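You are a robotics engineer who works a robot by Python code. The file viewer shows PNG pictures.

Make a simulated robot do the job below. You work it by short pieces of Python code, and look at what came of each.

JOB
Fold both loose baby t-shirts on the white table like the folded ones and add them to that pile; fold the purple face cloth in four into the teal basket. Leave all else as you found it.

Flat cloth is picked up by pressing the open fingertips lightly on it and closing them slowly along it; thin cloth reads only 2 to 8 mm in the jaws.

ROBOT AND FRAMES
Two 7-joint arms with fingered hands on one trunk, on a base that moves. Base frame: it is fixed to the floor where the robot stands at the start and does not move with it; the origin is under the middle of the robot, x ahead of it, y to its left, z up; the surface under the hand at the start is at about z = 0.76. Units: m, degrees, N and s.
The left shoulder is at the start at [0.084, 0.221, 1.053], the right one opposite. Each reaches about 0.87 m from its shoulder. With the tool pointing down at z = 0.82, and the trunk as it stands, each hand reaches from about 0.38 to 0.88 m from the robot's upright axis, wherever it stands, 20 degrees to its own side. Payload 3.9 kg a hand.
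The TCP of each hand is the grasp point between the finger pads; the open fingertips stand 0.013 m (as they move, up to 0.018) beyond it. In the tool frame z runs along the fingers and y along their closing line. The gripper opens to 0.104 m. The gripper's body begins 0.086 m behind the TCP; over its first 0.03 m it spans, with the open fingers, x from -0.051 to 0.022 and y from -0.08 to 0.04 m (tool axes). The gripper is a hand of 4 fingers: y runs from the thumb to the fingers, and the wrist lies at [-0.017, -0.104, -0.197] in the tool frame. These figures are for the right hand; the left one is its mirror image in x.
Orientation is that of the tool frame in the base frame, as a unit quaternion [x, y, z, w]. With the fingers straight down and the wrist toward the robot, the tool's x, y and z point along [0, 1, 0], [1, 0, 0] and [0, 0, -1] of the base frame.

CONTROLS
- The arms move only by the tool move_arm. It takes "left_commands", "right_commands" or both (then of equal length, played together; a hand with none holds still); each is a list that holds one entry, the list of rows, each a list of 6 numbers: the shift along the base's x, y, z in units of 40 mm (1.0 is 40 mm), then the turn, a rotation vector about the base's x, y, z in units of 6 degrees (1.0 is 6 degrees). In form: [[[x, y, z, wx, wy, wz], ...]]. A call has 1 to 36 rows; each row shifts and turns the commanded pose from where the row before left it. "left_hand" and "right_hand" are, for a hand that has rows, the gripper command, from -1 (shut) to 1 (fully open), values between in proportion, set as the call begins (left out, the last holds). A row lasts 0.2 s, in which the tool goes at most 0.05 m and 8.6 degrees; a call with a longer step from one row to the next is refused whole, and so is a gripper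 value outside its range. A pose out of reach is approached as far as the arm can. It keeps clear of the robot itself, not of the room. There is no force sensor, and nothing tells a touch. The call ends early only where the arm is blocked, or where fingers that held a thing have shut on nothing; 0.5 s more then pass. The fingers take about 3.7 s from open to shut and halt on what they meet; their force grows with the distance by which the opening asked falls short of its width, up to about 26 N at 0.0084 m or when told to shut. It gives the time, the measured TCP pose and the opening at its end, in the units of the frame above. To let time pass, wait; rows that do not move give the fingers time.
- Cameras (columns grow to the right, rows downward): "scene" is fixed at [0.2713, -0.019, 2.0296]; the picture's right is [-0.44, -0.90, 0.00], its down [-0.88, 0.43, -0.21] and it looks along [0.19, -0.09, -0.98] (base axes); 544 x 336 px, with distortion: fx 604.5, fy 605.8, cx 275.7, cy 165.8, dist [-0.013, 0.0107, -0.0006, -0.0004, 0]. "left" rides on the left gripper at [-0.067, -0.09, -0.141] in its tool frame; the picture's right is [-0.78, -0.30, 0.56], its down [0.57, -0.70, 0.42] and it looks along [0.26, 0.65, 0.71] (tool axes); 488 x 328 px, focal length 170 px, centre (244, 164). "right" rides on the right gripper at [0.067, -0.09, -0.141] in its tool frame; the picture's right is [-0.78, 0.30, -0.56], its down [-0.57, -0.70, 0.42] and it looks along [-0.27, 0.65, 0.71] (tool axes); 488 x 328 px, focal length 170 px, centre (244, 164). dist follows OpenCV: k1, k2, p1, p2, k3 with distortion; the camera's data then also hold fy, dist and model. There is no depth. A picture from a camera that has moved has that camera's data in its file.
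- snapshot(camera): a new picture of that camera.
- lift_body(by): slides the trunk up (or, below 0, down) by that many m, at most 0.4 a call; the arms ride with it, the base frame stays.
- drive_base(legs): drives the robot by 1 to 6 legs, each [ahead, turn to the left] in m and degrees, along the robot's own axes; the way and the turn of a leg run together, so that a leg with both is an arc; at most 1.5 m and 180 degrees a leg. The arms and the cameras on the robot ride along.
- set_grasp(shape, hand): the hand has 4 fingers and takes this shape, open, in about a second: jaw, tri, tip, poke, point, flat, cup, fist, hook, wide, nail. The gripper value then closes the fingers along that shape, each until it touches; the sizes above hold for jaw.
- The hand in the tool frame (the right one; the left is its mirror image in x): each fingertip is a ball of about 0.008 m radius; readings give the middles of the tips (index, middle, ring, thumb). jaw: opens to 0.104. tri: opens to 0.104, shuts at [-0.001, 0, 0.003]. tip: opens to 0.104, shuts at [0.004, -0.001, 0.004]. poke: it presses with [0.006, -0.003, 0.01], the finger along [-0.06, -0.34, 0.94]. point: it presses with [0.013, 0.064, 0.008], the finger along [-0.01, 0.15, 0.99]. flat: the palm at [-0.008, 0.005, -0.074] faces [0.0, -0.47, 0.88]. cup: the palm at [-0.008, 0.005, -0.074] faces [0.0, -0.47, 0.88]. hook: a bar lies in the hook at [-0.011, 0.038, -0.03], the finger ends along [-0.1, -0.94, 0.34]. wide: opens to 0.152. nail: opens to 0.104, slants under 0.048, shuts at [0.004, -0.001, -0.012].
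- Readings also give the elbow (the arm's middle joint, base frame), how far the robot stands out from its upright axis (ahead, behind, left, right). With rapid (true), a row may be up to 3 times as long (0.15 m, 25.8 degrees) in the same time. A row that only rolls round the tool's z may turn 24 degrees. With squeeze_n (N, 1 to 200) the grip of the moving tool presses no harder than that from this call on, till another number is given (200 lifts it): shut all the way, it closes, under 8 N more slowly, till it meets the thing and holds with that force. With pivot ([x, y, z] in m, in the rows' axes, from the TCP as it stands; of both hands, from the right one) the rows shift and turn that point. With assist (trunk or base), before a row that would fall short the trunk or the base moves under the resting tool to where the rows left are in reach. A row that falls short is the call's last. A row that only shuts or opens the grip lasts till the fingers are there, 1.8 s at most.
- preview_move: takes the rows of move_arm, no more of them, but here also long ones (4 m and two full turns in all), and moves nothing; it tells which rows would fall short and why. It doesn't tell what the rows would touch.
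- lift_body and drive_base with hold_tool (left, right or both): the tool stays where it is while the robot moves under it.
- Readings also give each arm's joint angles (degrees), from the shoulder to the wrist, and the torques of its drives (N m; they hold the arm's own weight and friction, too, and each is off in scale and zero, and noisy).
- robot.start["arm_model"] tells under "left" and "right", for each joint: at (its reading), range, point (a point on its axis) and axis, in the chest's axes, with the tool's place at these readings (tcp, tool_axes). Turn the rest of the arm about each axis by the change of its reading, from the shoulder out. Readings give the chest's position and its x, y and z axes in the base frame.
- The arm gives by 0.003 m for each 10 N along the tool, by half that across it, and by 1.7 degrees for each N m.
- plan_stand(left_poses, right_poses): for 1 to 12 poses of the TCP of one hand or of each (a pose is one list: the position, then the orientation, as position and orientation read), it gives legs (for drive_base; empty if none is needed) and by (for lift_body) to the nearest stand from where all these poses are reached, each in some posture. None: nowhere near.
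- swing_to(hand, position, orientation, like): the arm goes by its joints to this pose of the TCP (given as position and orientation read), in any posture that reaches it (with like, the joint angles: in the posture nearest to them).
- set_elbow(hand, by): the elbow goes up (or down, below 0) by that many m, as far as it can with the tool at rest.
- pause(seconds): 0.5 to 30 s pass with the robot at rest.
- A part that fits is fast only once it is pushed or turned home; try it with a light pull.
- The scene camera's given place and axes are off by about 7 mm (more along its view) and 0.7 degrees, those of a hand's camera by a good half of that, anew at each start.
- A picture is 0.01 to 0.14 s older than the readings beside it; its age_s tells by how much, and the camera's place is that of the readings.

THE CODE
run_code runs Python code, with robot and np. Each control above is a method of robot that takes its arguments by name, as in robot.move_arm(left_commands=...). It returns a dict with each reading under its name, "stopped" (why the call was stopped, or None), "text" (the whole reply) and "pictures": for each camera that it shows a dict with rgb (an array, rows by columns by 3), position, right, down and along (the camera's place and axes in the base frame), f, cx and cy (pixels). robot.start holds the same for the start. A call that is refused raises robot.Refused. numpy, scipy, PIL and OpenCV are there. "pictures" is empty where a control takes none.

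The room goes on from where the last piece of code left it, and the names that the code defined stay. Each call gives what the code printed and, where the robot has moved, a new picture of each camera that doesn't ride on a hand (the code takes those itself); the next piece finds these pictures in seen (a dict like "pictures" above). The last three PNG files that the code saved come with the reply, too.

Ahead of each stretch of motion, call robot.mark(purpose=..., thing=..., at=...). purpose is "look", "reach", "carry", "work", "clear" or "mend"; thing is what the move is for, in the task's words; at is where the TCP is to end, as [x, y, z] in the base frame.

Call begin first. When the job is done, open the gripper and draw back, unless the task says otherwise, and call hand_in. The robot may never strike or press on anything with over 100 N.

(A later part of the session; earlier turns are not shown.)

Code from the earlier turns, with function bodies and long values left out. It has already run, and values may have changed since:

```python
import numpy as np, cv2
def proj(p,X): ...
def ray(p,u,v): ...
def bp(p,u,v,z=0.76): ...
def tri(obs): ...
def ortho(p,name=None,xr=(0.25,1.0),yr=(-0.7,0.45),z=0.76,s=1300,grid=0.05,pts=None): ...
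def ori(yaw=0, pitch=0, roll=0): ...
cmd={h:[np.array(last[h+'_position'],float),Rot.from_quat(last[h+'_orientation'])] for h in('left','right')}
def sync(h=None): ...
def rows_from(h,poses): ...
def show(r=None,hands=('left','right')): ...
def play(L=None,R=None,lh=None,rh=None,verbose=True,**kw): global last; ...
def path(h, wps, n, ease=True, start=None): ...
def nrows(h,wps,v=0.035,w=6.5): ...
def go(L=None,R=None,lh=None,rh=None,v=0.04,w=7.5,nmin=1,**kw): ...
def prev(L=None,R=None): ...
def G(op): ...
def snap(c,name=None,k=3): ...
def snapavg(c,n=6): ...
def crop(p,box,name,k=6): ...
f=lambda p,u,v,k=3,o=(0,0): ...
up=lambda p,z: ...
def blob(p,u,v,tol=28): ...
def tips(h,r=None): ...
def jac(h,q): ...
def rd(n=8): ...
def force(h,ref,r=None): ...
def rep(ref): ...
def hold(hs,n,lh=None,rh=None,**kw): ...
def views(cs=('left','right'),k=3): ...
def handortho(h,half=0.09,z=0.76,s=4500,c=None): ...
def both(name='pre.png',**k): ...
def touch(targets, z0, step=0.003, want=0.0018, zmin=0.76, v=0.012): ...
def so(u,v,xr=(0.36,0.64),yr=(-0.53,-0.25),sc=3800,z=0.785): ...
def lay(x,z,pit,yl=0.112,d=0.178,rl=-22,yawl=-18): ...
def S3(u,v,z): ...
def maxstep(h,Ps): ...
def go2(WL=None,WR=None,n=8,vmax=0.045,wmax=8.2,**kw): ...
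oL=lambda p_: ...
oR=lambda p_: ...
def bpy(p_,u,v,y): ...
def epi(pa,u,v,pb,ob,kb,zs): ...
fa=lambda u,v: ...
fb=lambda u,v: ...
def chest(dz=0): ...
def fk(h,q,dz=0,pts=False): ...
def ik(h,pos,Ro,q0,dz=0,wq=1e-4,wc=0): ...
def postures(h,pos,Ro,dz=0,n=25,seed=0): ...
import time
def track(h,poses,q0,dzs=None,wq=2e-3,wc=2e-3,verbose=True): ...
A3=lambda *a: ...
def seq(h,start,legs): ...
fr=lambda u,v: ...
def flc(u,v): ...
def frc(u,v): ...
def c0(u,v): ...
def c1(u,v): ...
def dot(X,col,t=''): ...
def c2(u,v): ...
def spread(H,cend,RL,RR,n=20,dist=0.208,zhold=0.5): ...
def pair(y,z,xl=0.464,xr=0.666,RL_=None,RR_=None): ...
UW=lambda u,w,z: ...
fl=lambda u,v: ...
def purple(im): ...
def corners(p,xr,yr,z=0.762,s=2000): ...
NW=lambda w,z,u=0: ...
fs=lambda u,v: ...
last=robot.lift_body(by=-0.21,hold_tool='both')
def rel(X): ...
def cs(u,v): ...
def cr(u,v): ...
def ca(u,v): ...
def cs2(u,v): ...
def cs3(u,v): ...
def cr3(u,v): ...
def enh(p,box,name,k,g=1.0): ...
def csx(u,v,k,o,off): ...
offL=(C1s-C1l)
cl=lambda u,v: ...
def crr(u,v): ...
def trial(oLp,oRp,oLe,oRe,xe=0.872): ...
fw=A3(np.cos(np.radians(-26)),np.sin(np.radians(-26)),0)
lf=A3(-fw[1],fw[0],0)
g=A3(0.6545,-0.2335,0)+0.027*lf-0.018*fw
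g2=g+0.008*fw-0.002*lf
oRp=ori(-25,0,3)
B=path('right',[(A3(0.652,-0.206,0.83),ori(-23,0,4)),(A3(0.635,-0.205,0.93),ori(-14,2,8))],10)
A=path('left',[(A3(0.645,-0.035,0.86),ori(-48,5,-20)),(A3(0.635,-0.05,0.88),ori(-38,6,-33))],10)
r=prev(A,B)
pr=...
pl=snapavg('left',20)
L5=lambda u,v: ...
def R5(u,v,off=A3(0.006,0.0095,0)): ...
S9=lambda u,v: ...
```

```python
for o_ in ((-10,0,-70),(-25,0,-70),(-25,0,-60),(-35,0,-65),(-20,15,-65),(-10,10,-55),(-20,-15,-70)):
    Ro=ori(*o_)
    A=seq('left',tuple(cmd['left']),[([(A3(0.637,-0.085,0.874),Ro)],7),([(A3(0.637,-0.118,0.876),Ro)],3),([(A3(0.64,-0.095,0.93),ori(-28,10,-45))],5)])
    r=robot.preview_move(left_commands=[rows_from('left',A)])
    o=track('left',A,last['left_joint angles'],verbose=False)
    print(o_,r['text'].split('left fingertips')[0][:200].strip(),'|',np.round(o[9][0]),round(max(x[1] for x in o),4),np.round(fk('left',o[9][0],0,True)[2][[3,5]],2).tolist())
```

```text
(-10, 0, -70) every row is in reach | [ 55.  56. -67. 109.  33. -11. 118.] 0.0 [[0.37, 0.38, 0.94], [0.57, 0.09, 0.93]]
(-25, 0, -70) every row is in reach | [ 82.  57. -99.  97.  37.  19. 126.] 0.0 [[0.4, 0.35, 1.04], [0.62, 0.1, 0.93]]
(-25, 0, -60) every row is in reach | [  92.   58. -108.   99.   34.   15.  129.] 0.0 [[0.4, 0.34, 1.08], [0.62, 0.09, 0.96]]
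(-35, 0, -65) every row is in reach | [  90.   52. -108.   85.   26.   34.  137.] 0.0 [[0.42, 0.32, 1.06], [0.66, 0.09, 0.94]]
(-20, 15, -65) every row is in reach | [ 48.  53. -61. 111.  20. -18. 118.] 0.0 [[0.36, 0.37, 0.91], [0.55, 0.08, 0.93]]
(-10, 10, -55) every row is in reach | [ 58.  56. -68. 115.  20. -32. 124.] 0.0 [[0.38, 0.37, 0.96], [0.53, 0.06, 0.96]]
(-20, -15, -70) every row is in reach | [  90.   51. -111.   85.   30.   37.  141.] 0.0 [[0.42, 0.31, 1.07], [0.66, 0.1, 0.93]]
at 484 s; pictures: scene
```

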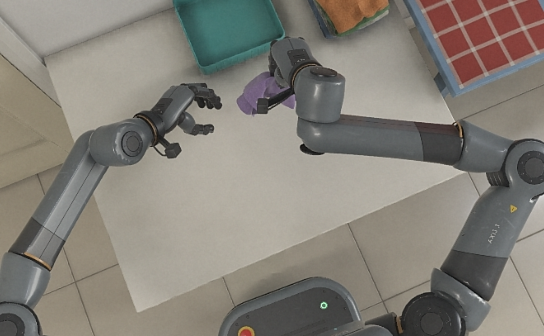

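```python
robot.mark(purpose="mend",thing="purple face cloth",at=[0.641,-0.117,0.881])
oM=ori(-8,0,-68)
play(path('left',[(A3(0.641,-0.078,0.884),oM)],8),None,G(0.02))
ps=snapavg('scene',8); pr=snapavg('right',6); pl=snapavg('left',10)
crop(ps,(200,70,290,150),'scene.png',12); crop(pr,(100,140,260,280),'right.png',7); crop(pl,(210,110,360,260),'left.png',7); print(np.round(tips('left'),4))
```

```text
t 485.6 stopped None
  left [ 0.6414 -0.0782  0.8827] err mm [ 0.4 -0.2 -1.3] deg [ 0.1 -0.3 -0.2] open 0.0194 q [62.5, 65.4, -77.5, 105.8, -5.2, -0.3, 161.6] tq [14.76, 5.67, 9.03, 0.07, -0.16, -0.08, -0.18] elb [0.361, 0.401, 0.988]
[[ 0.6586 -0.0867  0.8891]
 [ 0.6589 -0.0802  0.8708]
 [ 0.6613 -0.0701  0.8541]
 [ 0.6226 -0.0785  0.8815]]
at 486 s; pictures: scene, scene.png, right.png, left.png
```

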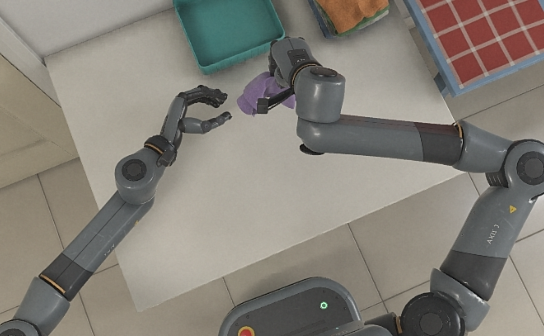

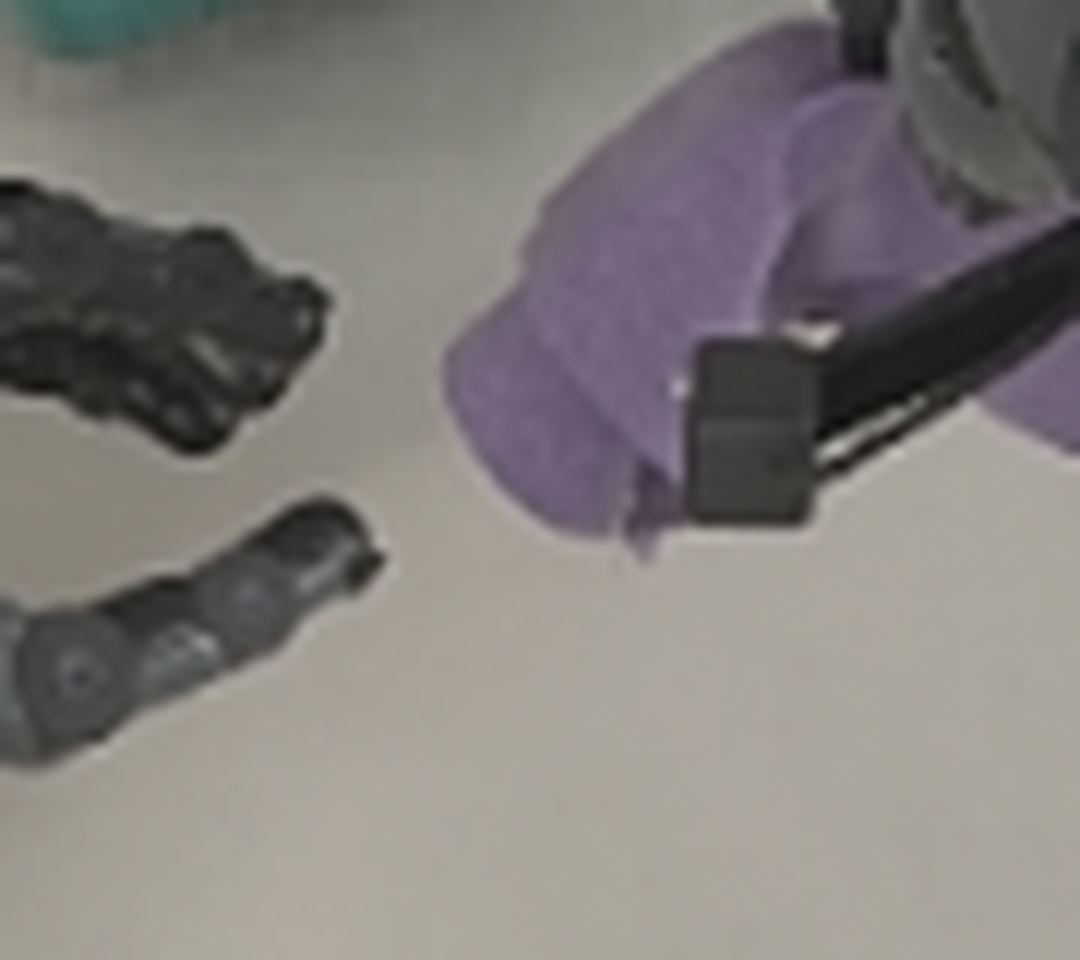

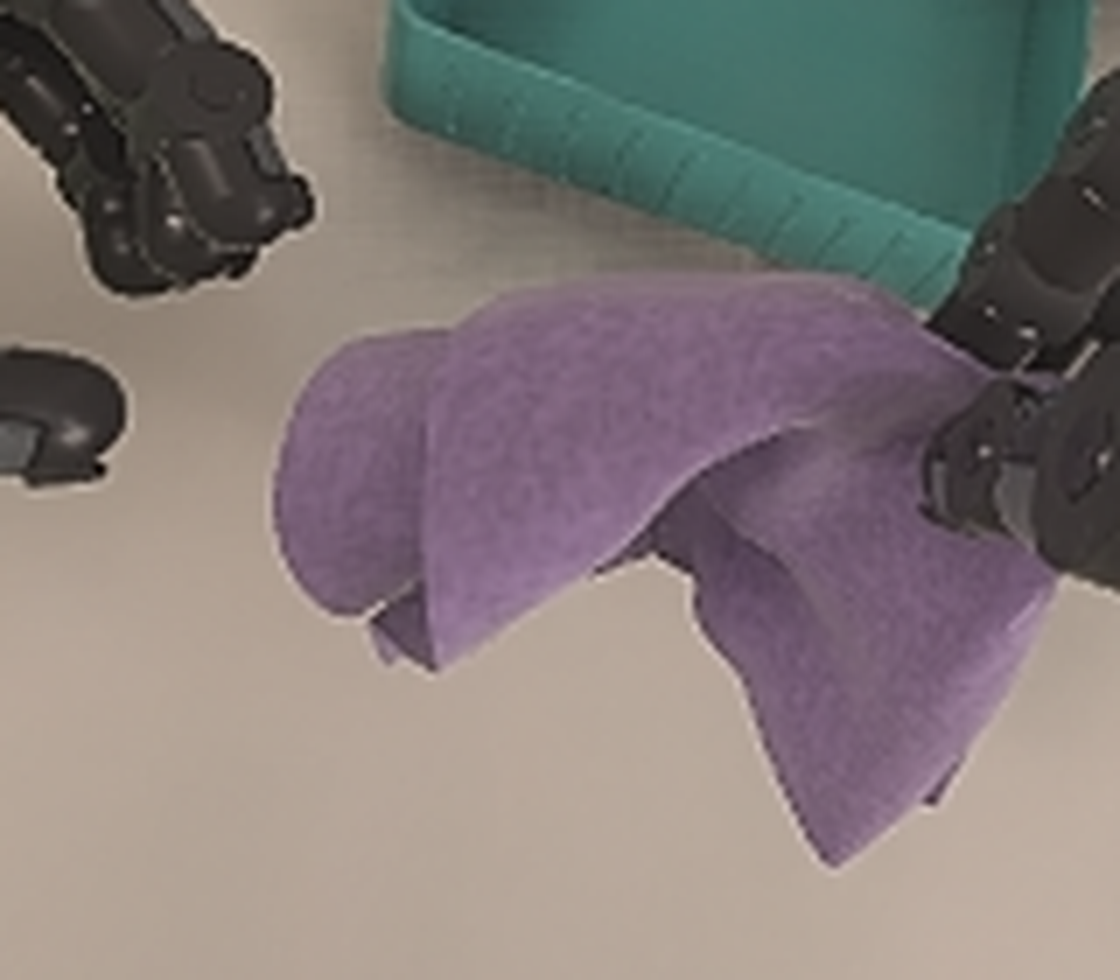

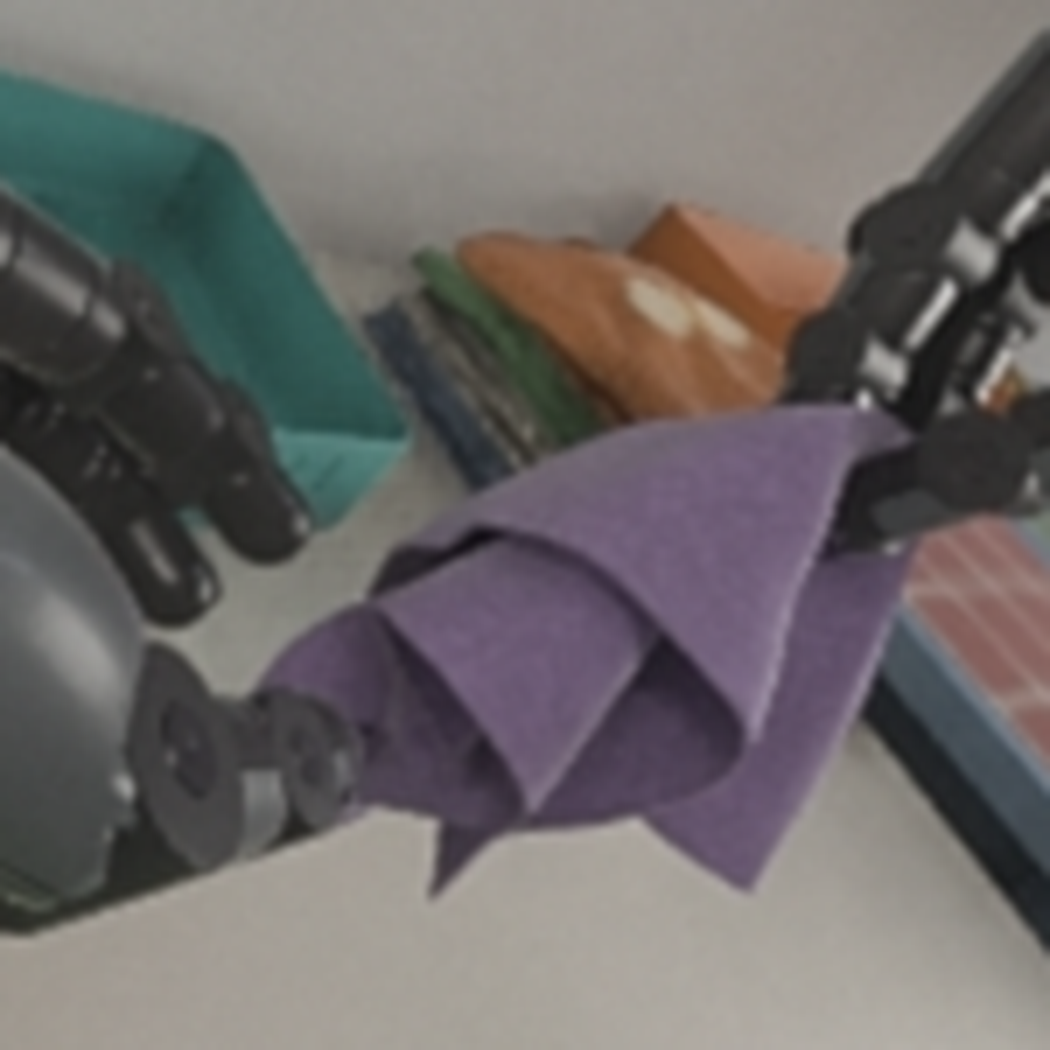

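```python
play(path('left',[(A3(0.641,-0.118,0.884),oM)],4))
ps=snapavg('scene',6); pr=snapavg('right',4); pl=snapavg('left',8)
crop(ps,(200,70,290,150),'scene.png',12); crop(pr,(100,140,260,280),'right.png',7); crop(pl,(200,120,350,270),'left.png',7)
```

```text
t 486.9 stopped None
  left [ 0.6412 -0.1182  0.8829] err mm [ 0.2 -0.2 -1.1] deg [ 0.1 -0.3 -0.4] open 0.0194 q [66.1, 59.6, -80.0, 103.9, -3.5, -4.5, 161.3] tq [15.06, 4.86, 9.08, -0.21, -0.24, -0.06, -0.2] elb [0.382, 0.375, 0.9858]
at 488 s; pictures: scene, scene.png, right.png, left.png
```

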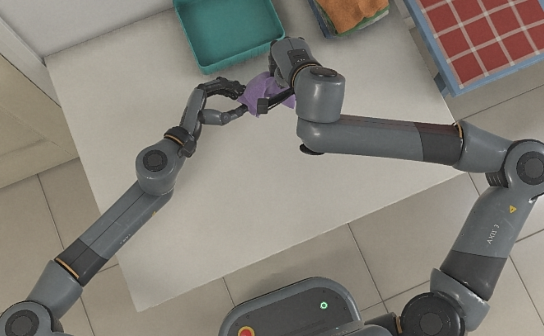

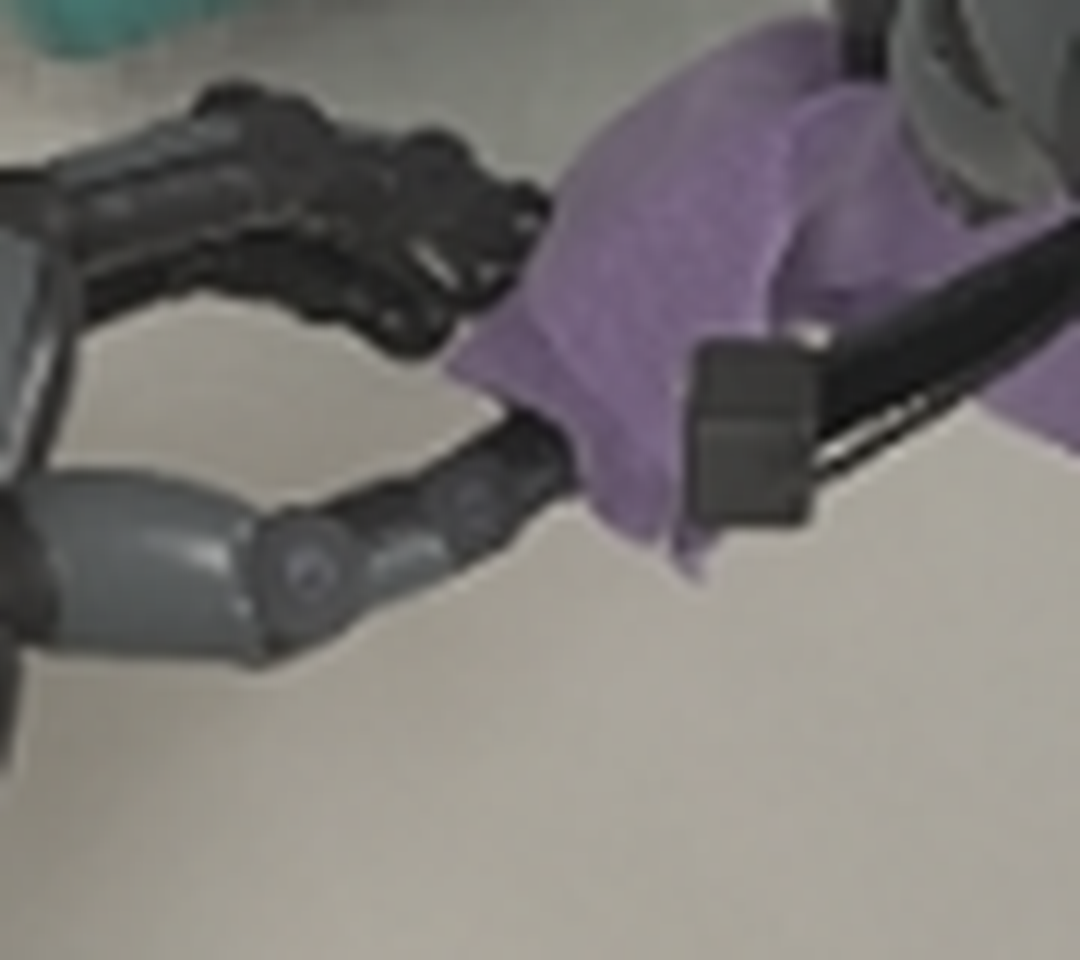

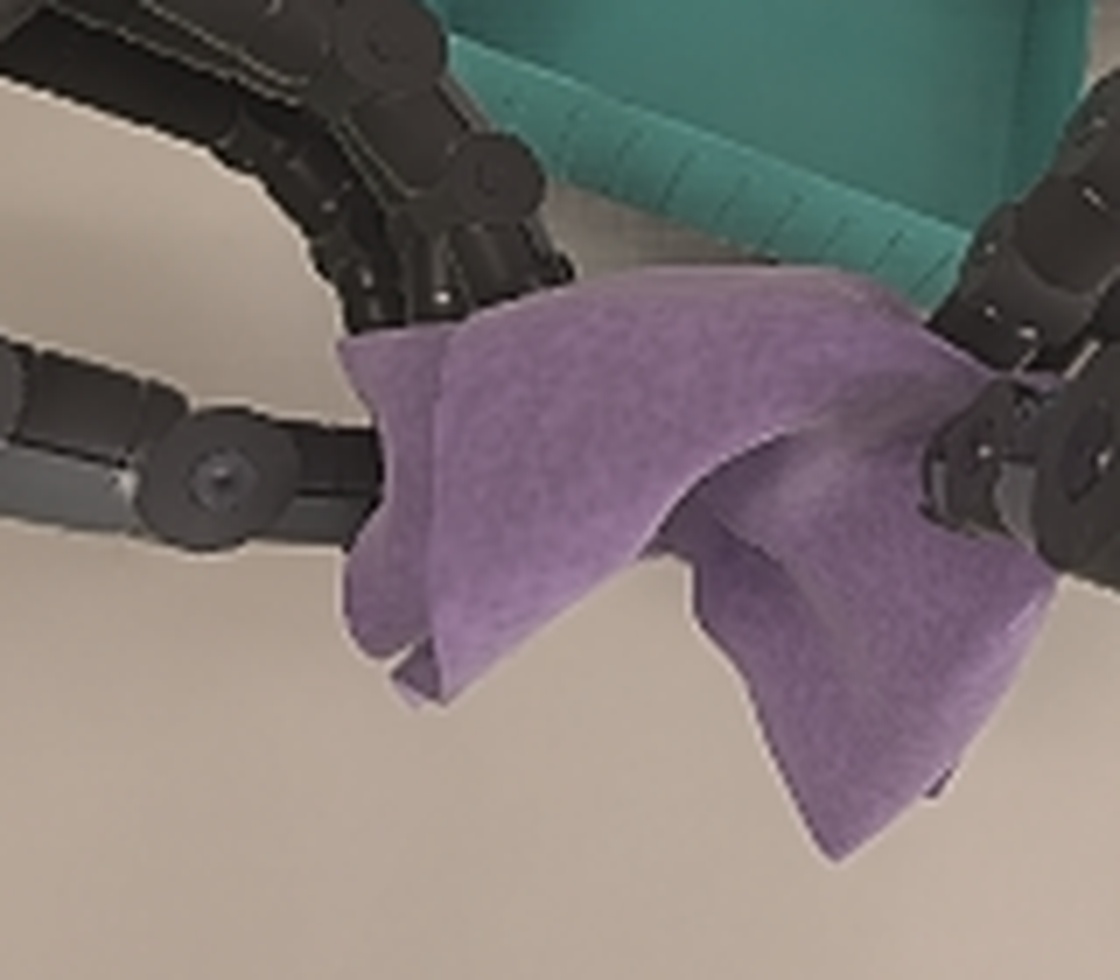

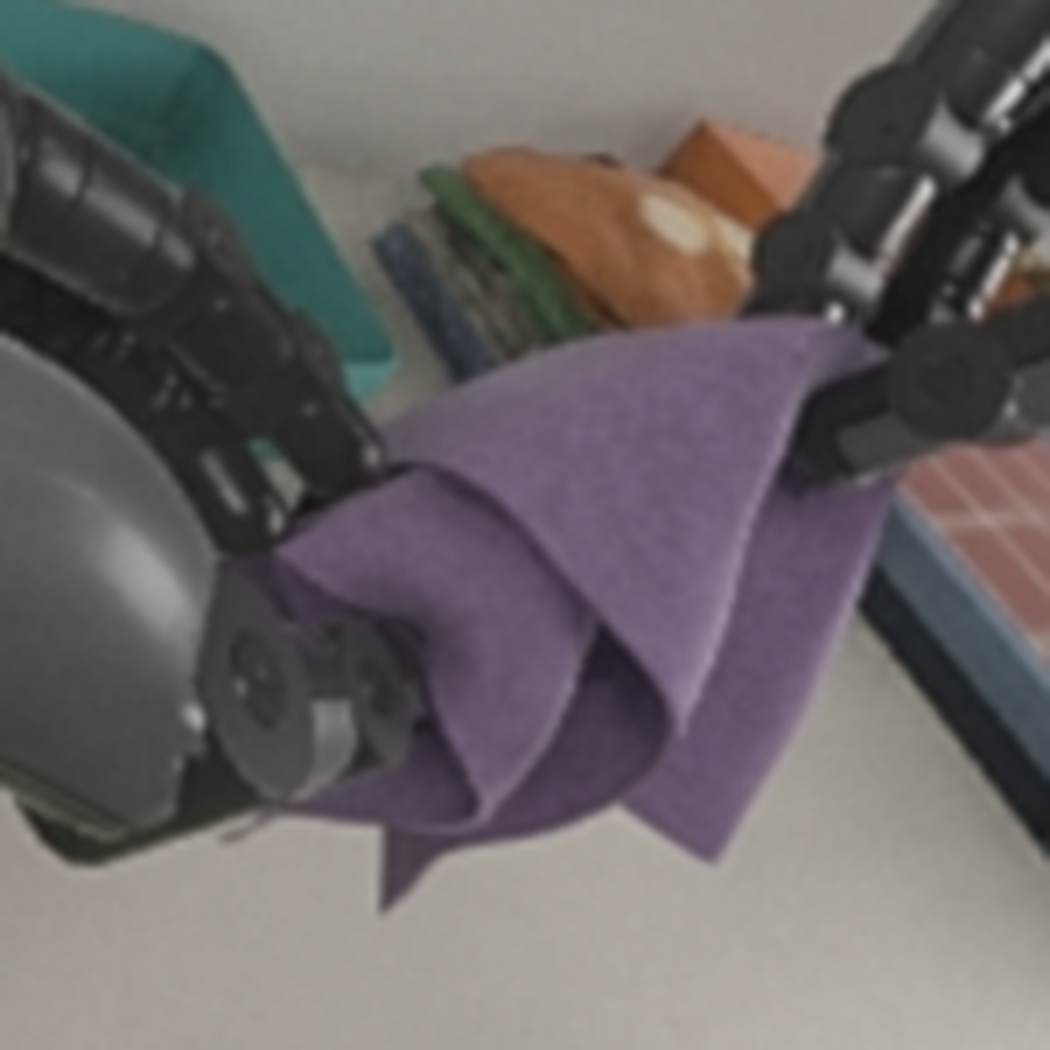

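```python
import inspect
show()
views()
```

```text
t 486.9 stopped None
  left [ 0.6412 -0.1182  0.8829] err mm [ 0.2 -0.2 -1.1] deg [ 0.1 -0.3 -0.4] open 0.0194 q [66.1, 59.6, -80.0, 103.9, -3.5, -4.5, 161.3] tq [15.06, 4.86, 9.08, -0.21, -0.24, -0.06, -0.2] elb [0.382, 0.375, 0.9858]
  right [ 0.6346 -0.205   0.9303] err mm [-0.4  0.   0.3] deg [-0.   0.2 -0.2] open 0.0 q [76.9, 72.7, -62.5, 120.0, 63.5, -75.8, 80.0] tq [15.55, 5.23, 13.71, -1.56, -1.89, 0.52, 0.0] elb [0.2759, -0.471, 1.0631]
at 488 s; pictures: left.png, right.png
```

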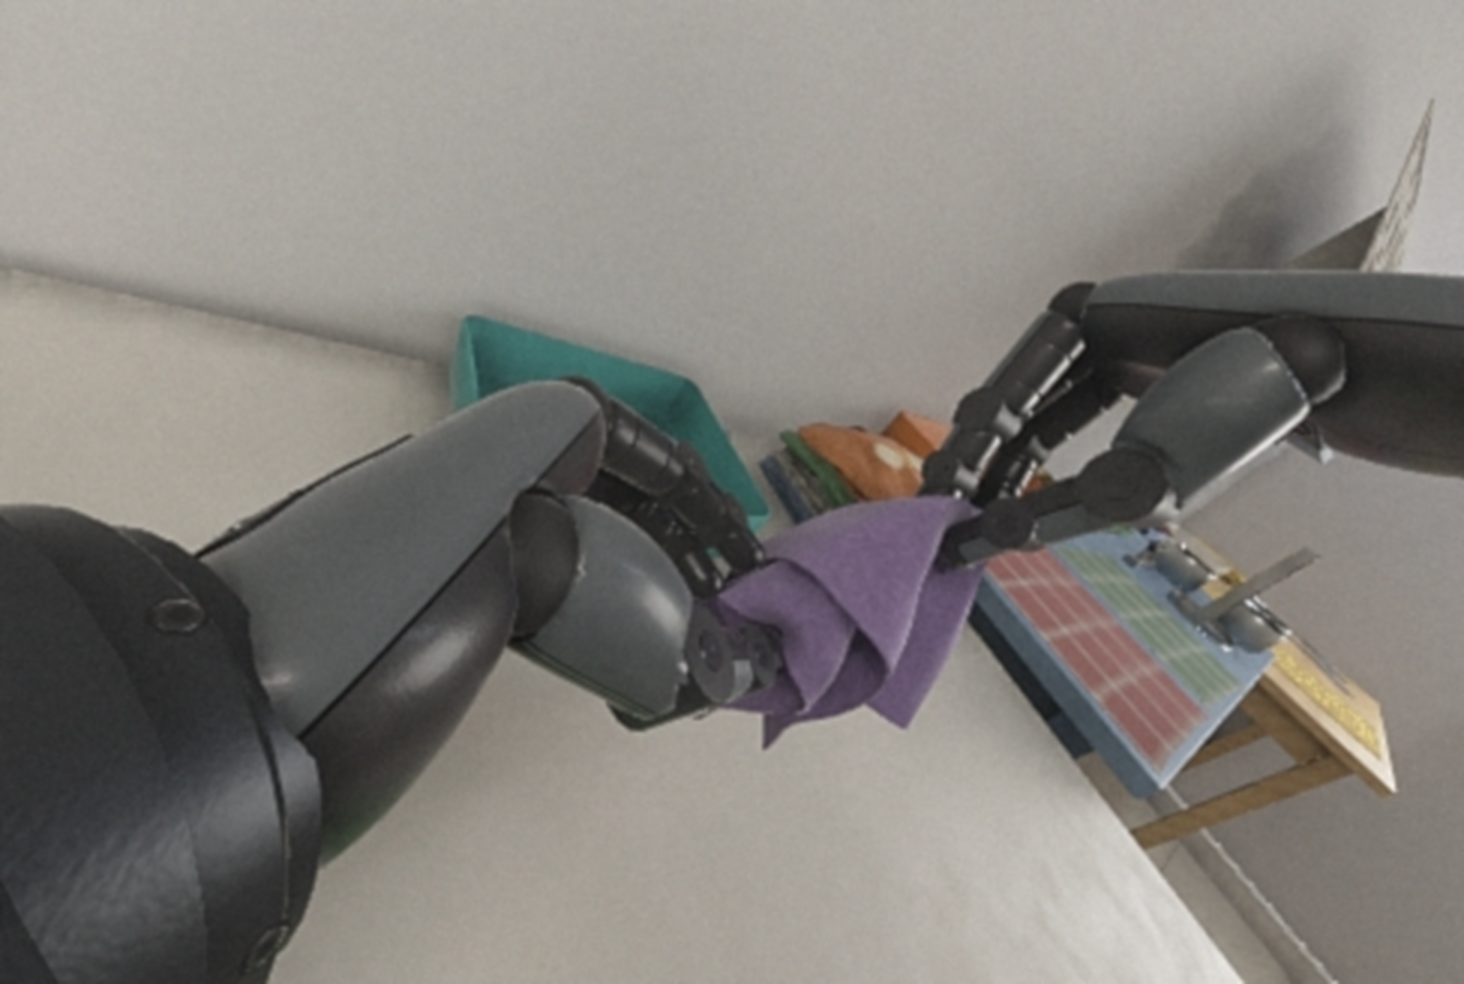

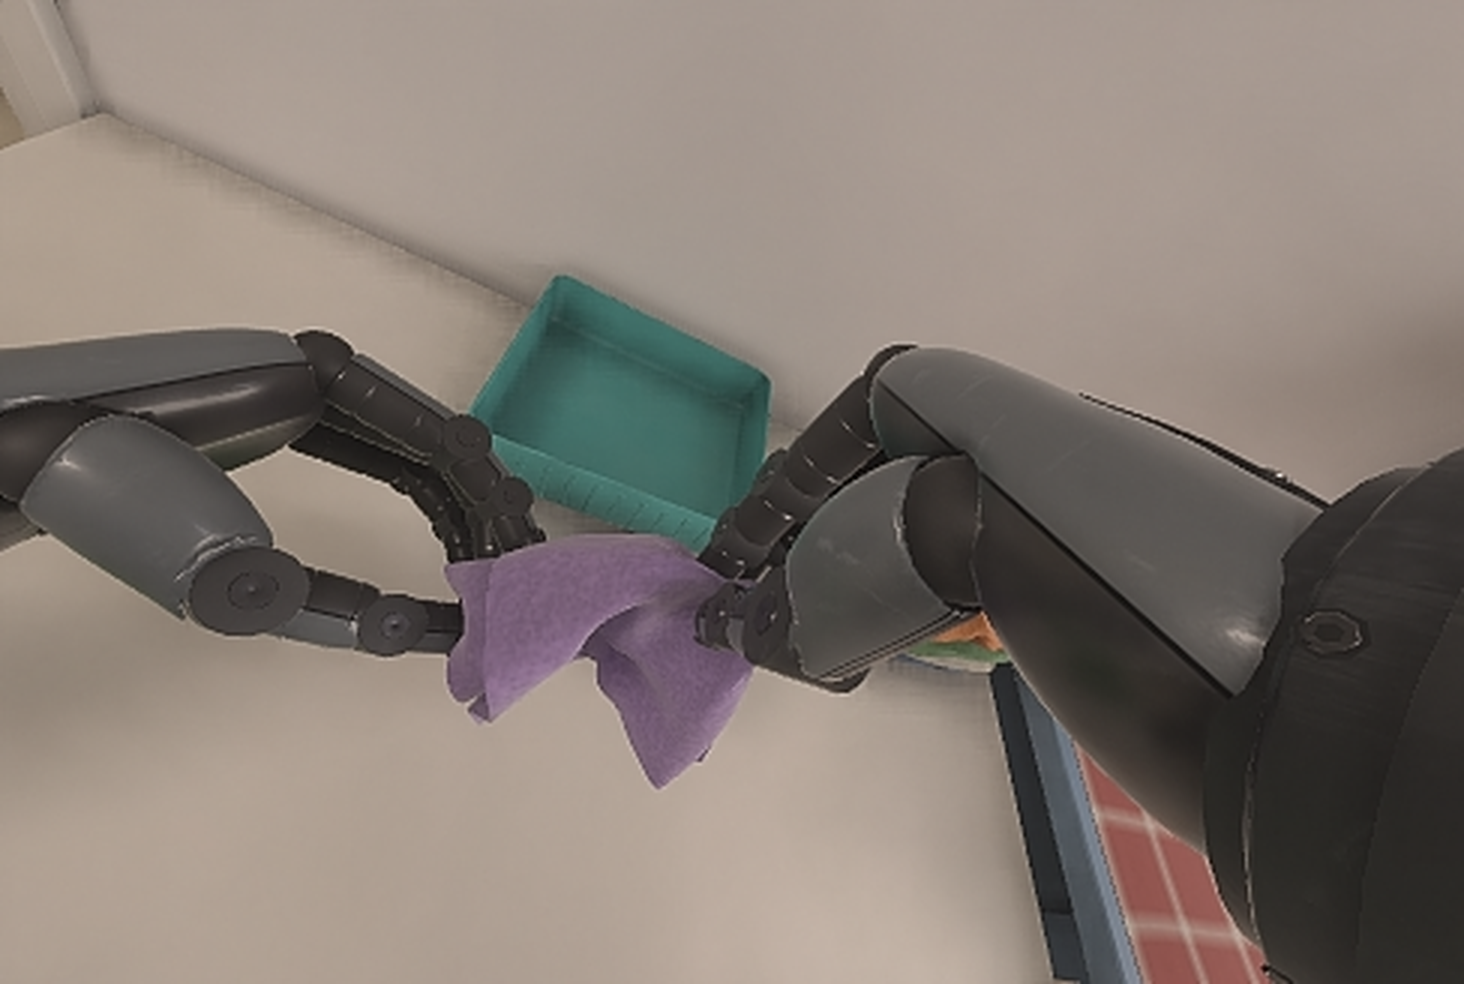

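```python
robot.mark(purpose='reach',thing='purple face cloth',at=[0.641,-0.118,0.884])
hold('l',1,-1)
views()
```

```text
t 489.3 stopped None
  left [ 0.6414 -0.1187  0.8826] err mm [ 0.4 -0.7 -1.4] deg [ 0.1 -0.3 -0.2] open 0.0 q [66.1, 59.5, -80.0, 103.8, -3.6, -4.6, 161.3] tq [15.36, 5.51, 8.78, 0.02, -0.17, 0.08, -0.14] elb [0.382, 0.375, 0.9858]
at 490 s; pictures: scene, left.png, right.png
```

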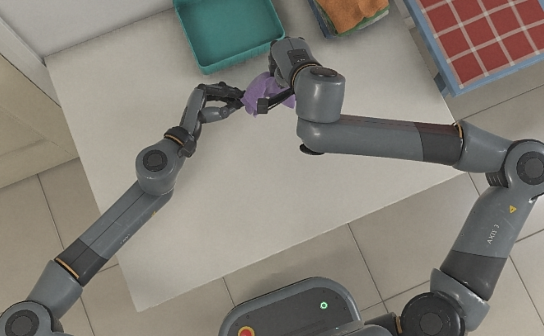

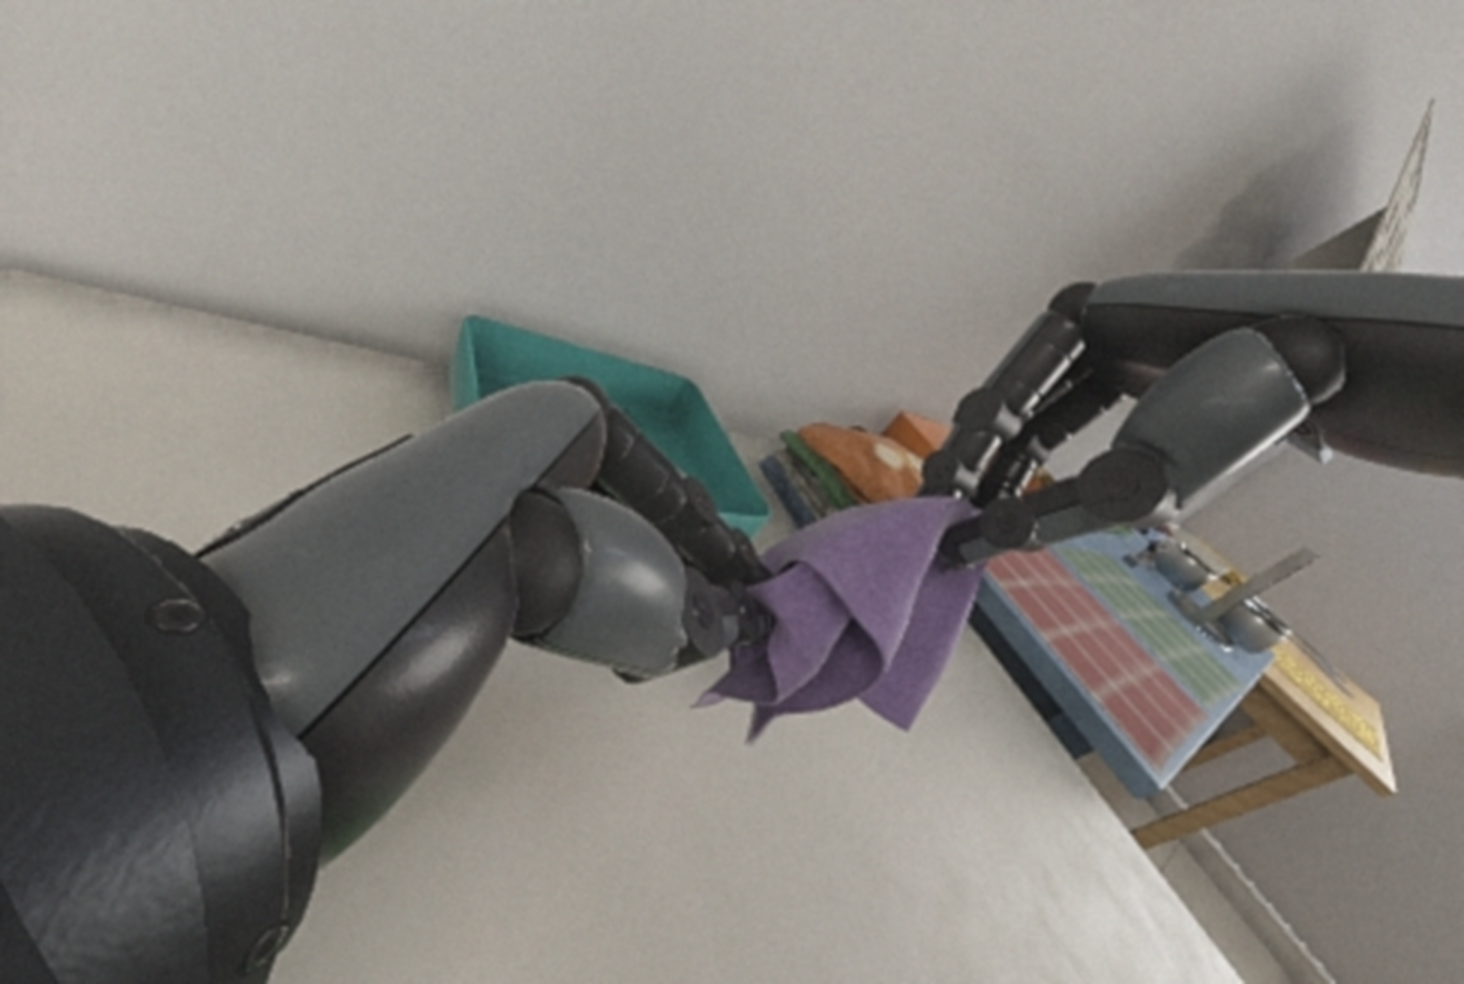

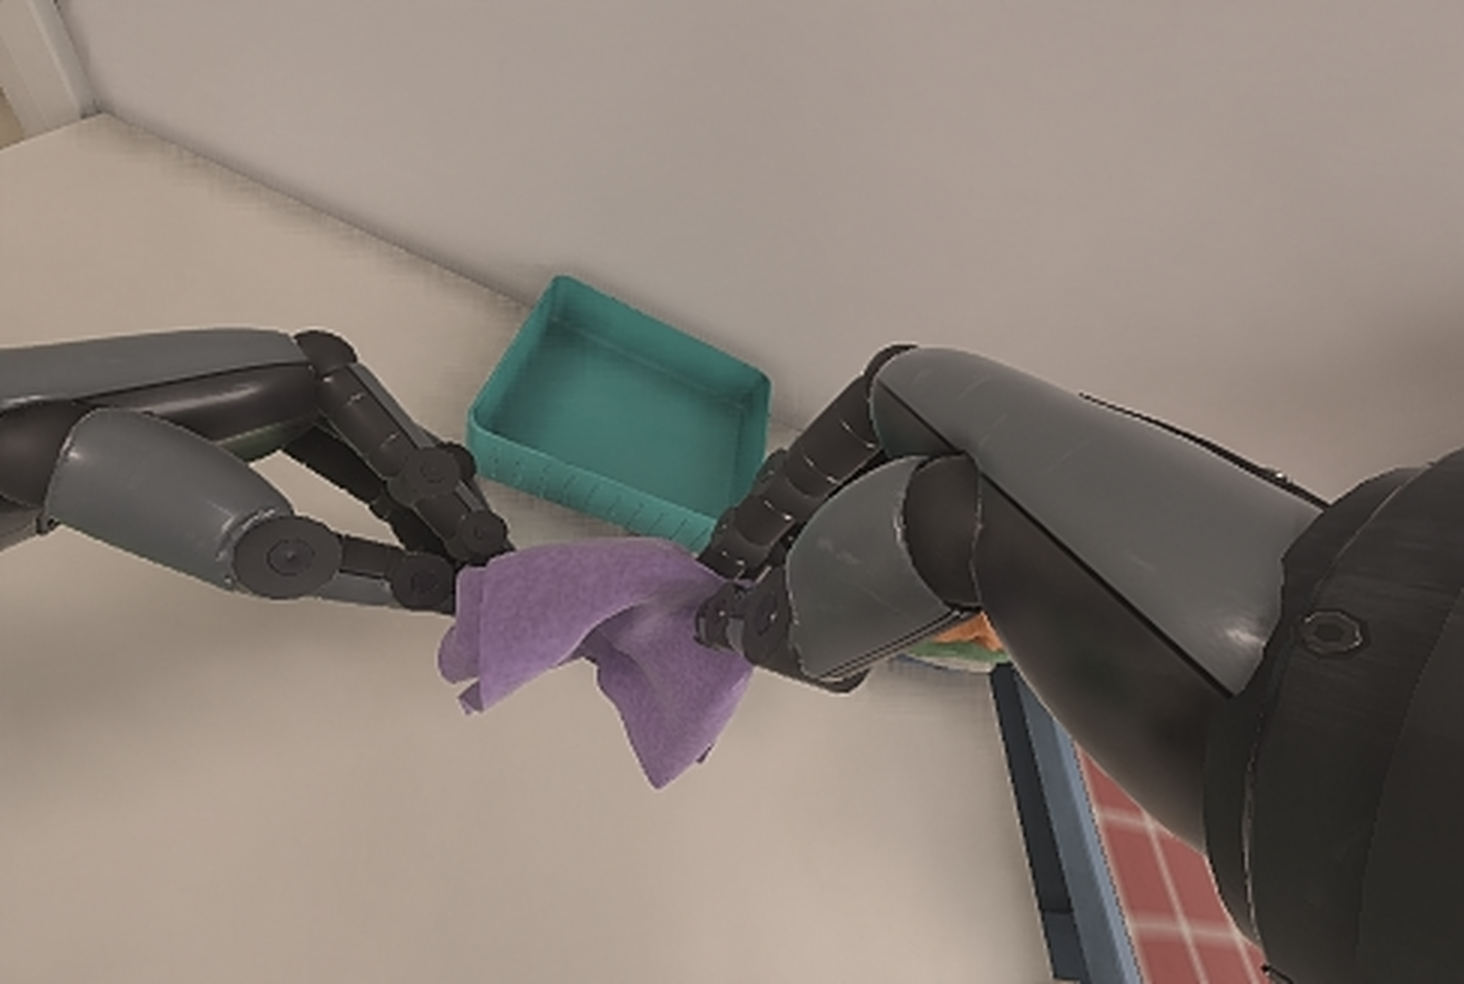

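```python
L=path('left',[(A3(0.641,-0.106,0.905),ori(-12,2,-50)),(A3(0.642,-0.102,0.929),ori(-18,5,-28))],10)
r=prev(L=L)
if 'every row is in reach' in r['text']:
    robot.mark(purpose='carry',thing='purple face cloth',at=[0.642,-0.102,0.929])
    play(L=L)
    views()
```

```text
every row is in reach
left fingertips at the last pose, as now bent (base frame): [[0.646, -0.112, 0.927], [0.65, -0.096, 0.92], [0.65, -0.078, 0.914], [0.636, -0.102, 0.925]]
t 492.4 stopped None
  left [ 0.6427 -0.1023  0.9281] err mm [ 0.7 -0.3 -0.9] deg [-0.   0.3 -0.1] open 0.0 q [137.7, 47.9, -142.3, 108.1, 32.0, 0.4, 147.0] tq [14.8, 4.14, 4.08, -6.5, 0.33, -0.43, -0.1] elb [0.3421, 0.2539, 1.248]
at 493 s; pictures: scene, left.png, right.png
```

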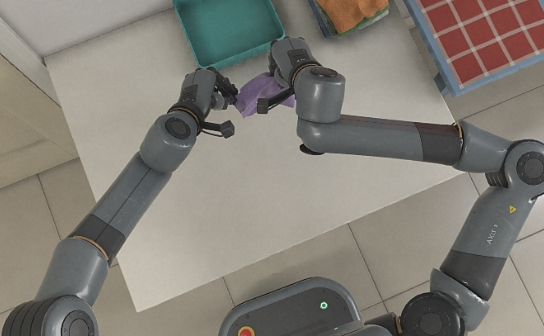

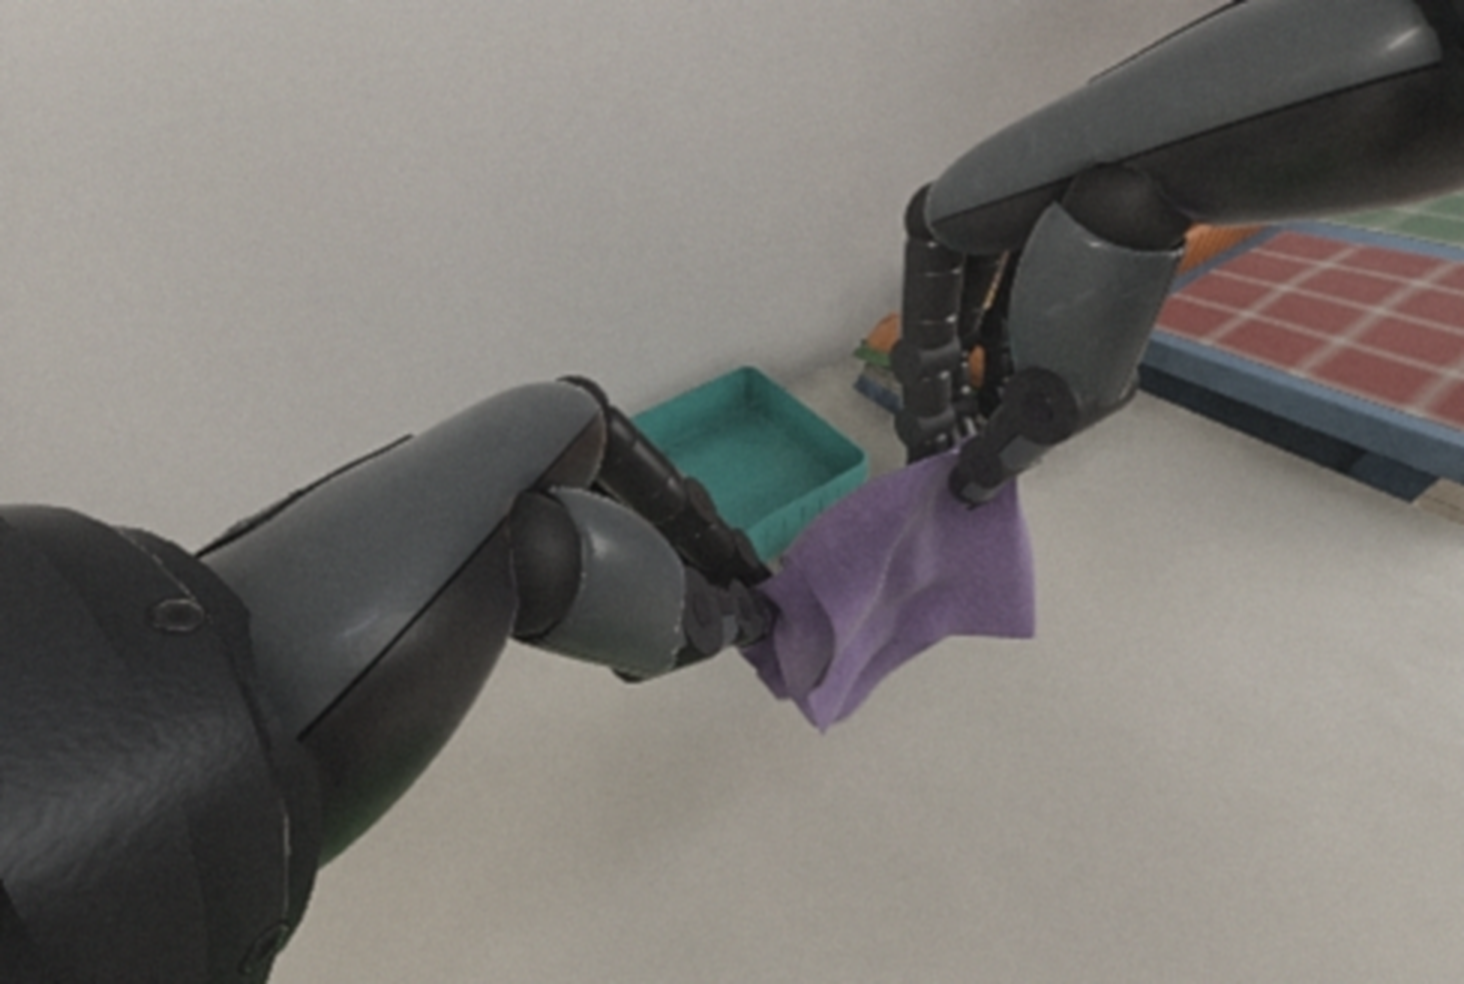

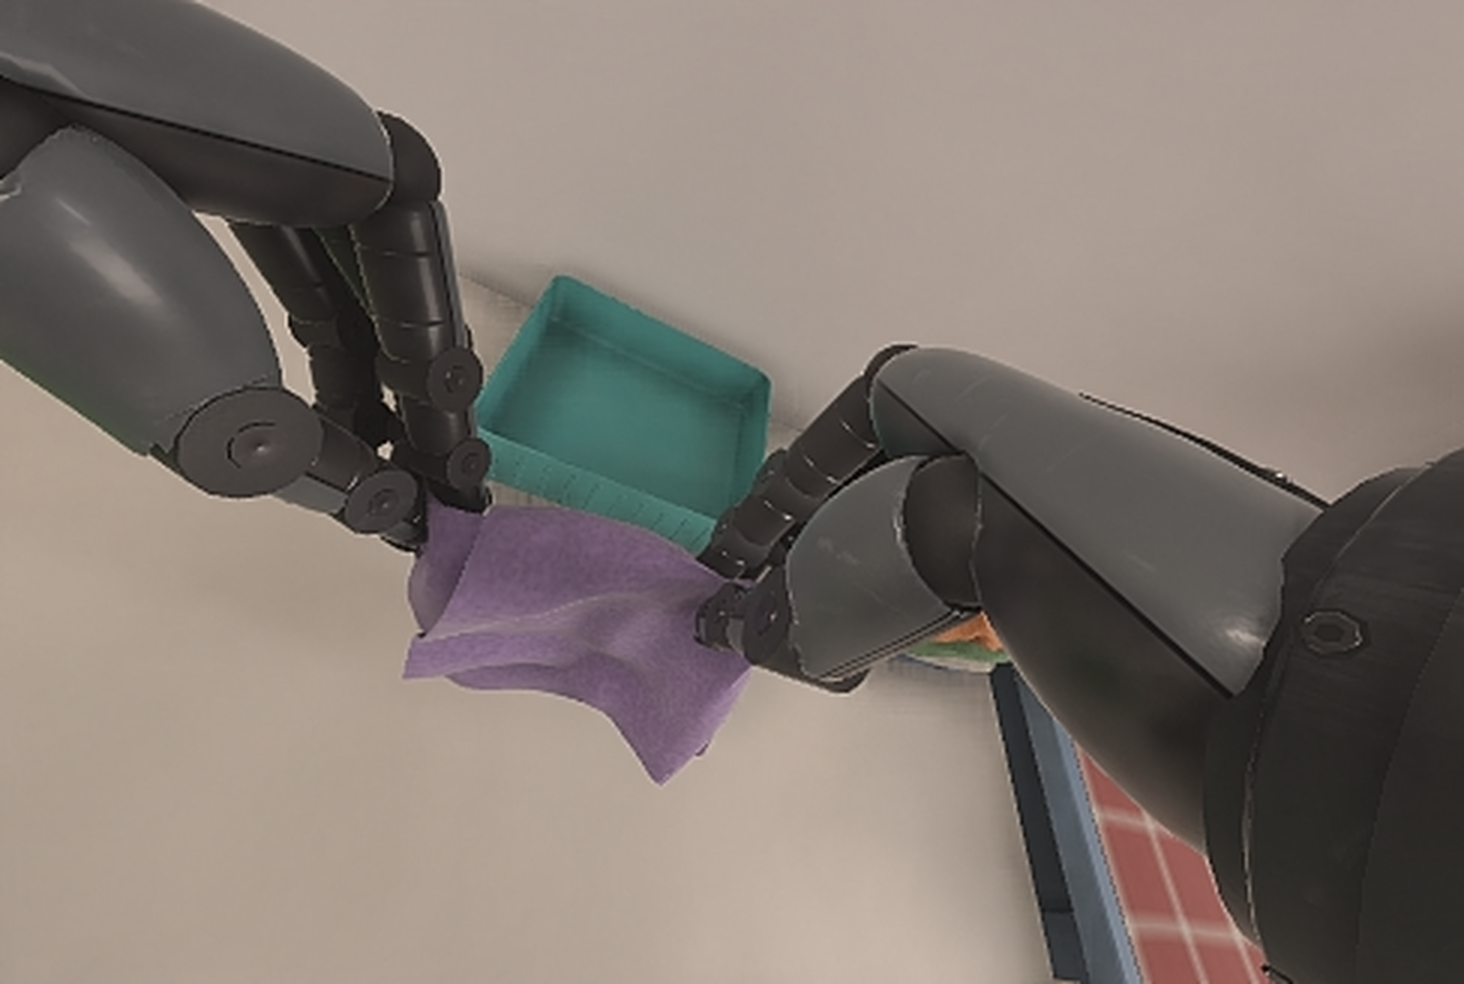

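```python
pl=snapavg('left',6); pr=snapavg('right',6); ps=snapavg('scene',6)
enh(pl,(215,135,365,255),'a.png',8,0.8); enh(pr,(115,150,265,270),'b.png',8,0.8); enh(ps,(200,50,320,140),'c.png',10,0.8)
print(np.round(tips('left'),4)); print(np.round(tips('right'),4))
```

```text
[[ 0.6456 -0.1126  0.9276]
 [ 0.6502 -0.0964  0.9202]
 [ 0.6501 -0.0788  0.9138]
 [ 0.6364 -0.1014  0.9255]]
[[ 0.6411 -0.1984  0.9279]
 [ 0.6384 -0.2156  0.9229]
 [ 0.6285 -0.2325  0.926 ]
 [ 0.6227 -0.2015  0.9258]]
at 494 s; pictures: a.png, b.png, c.png
```

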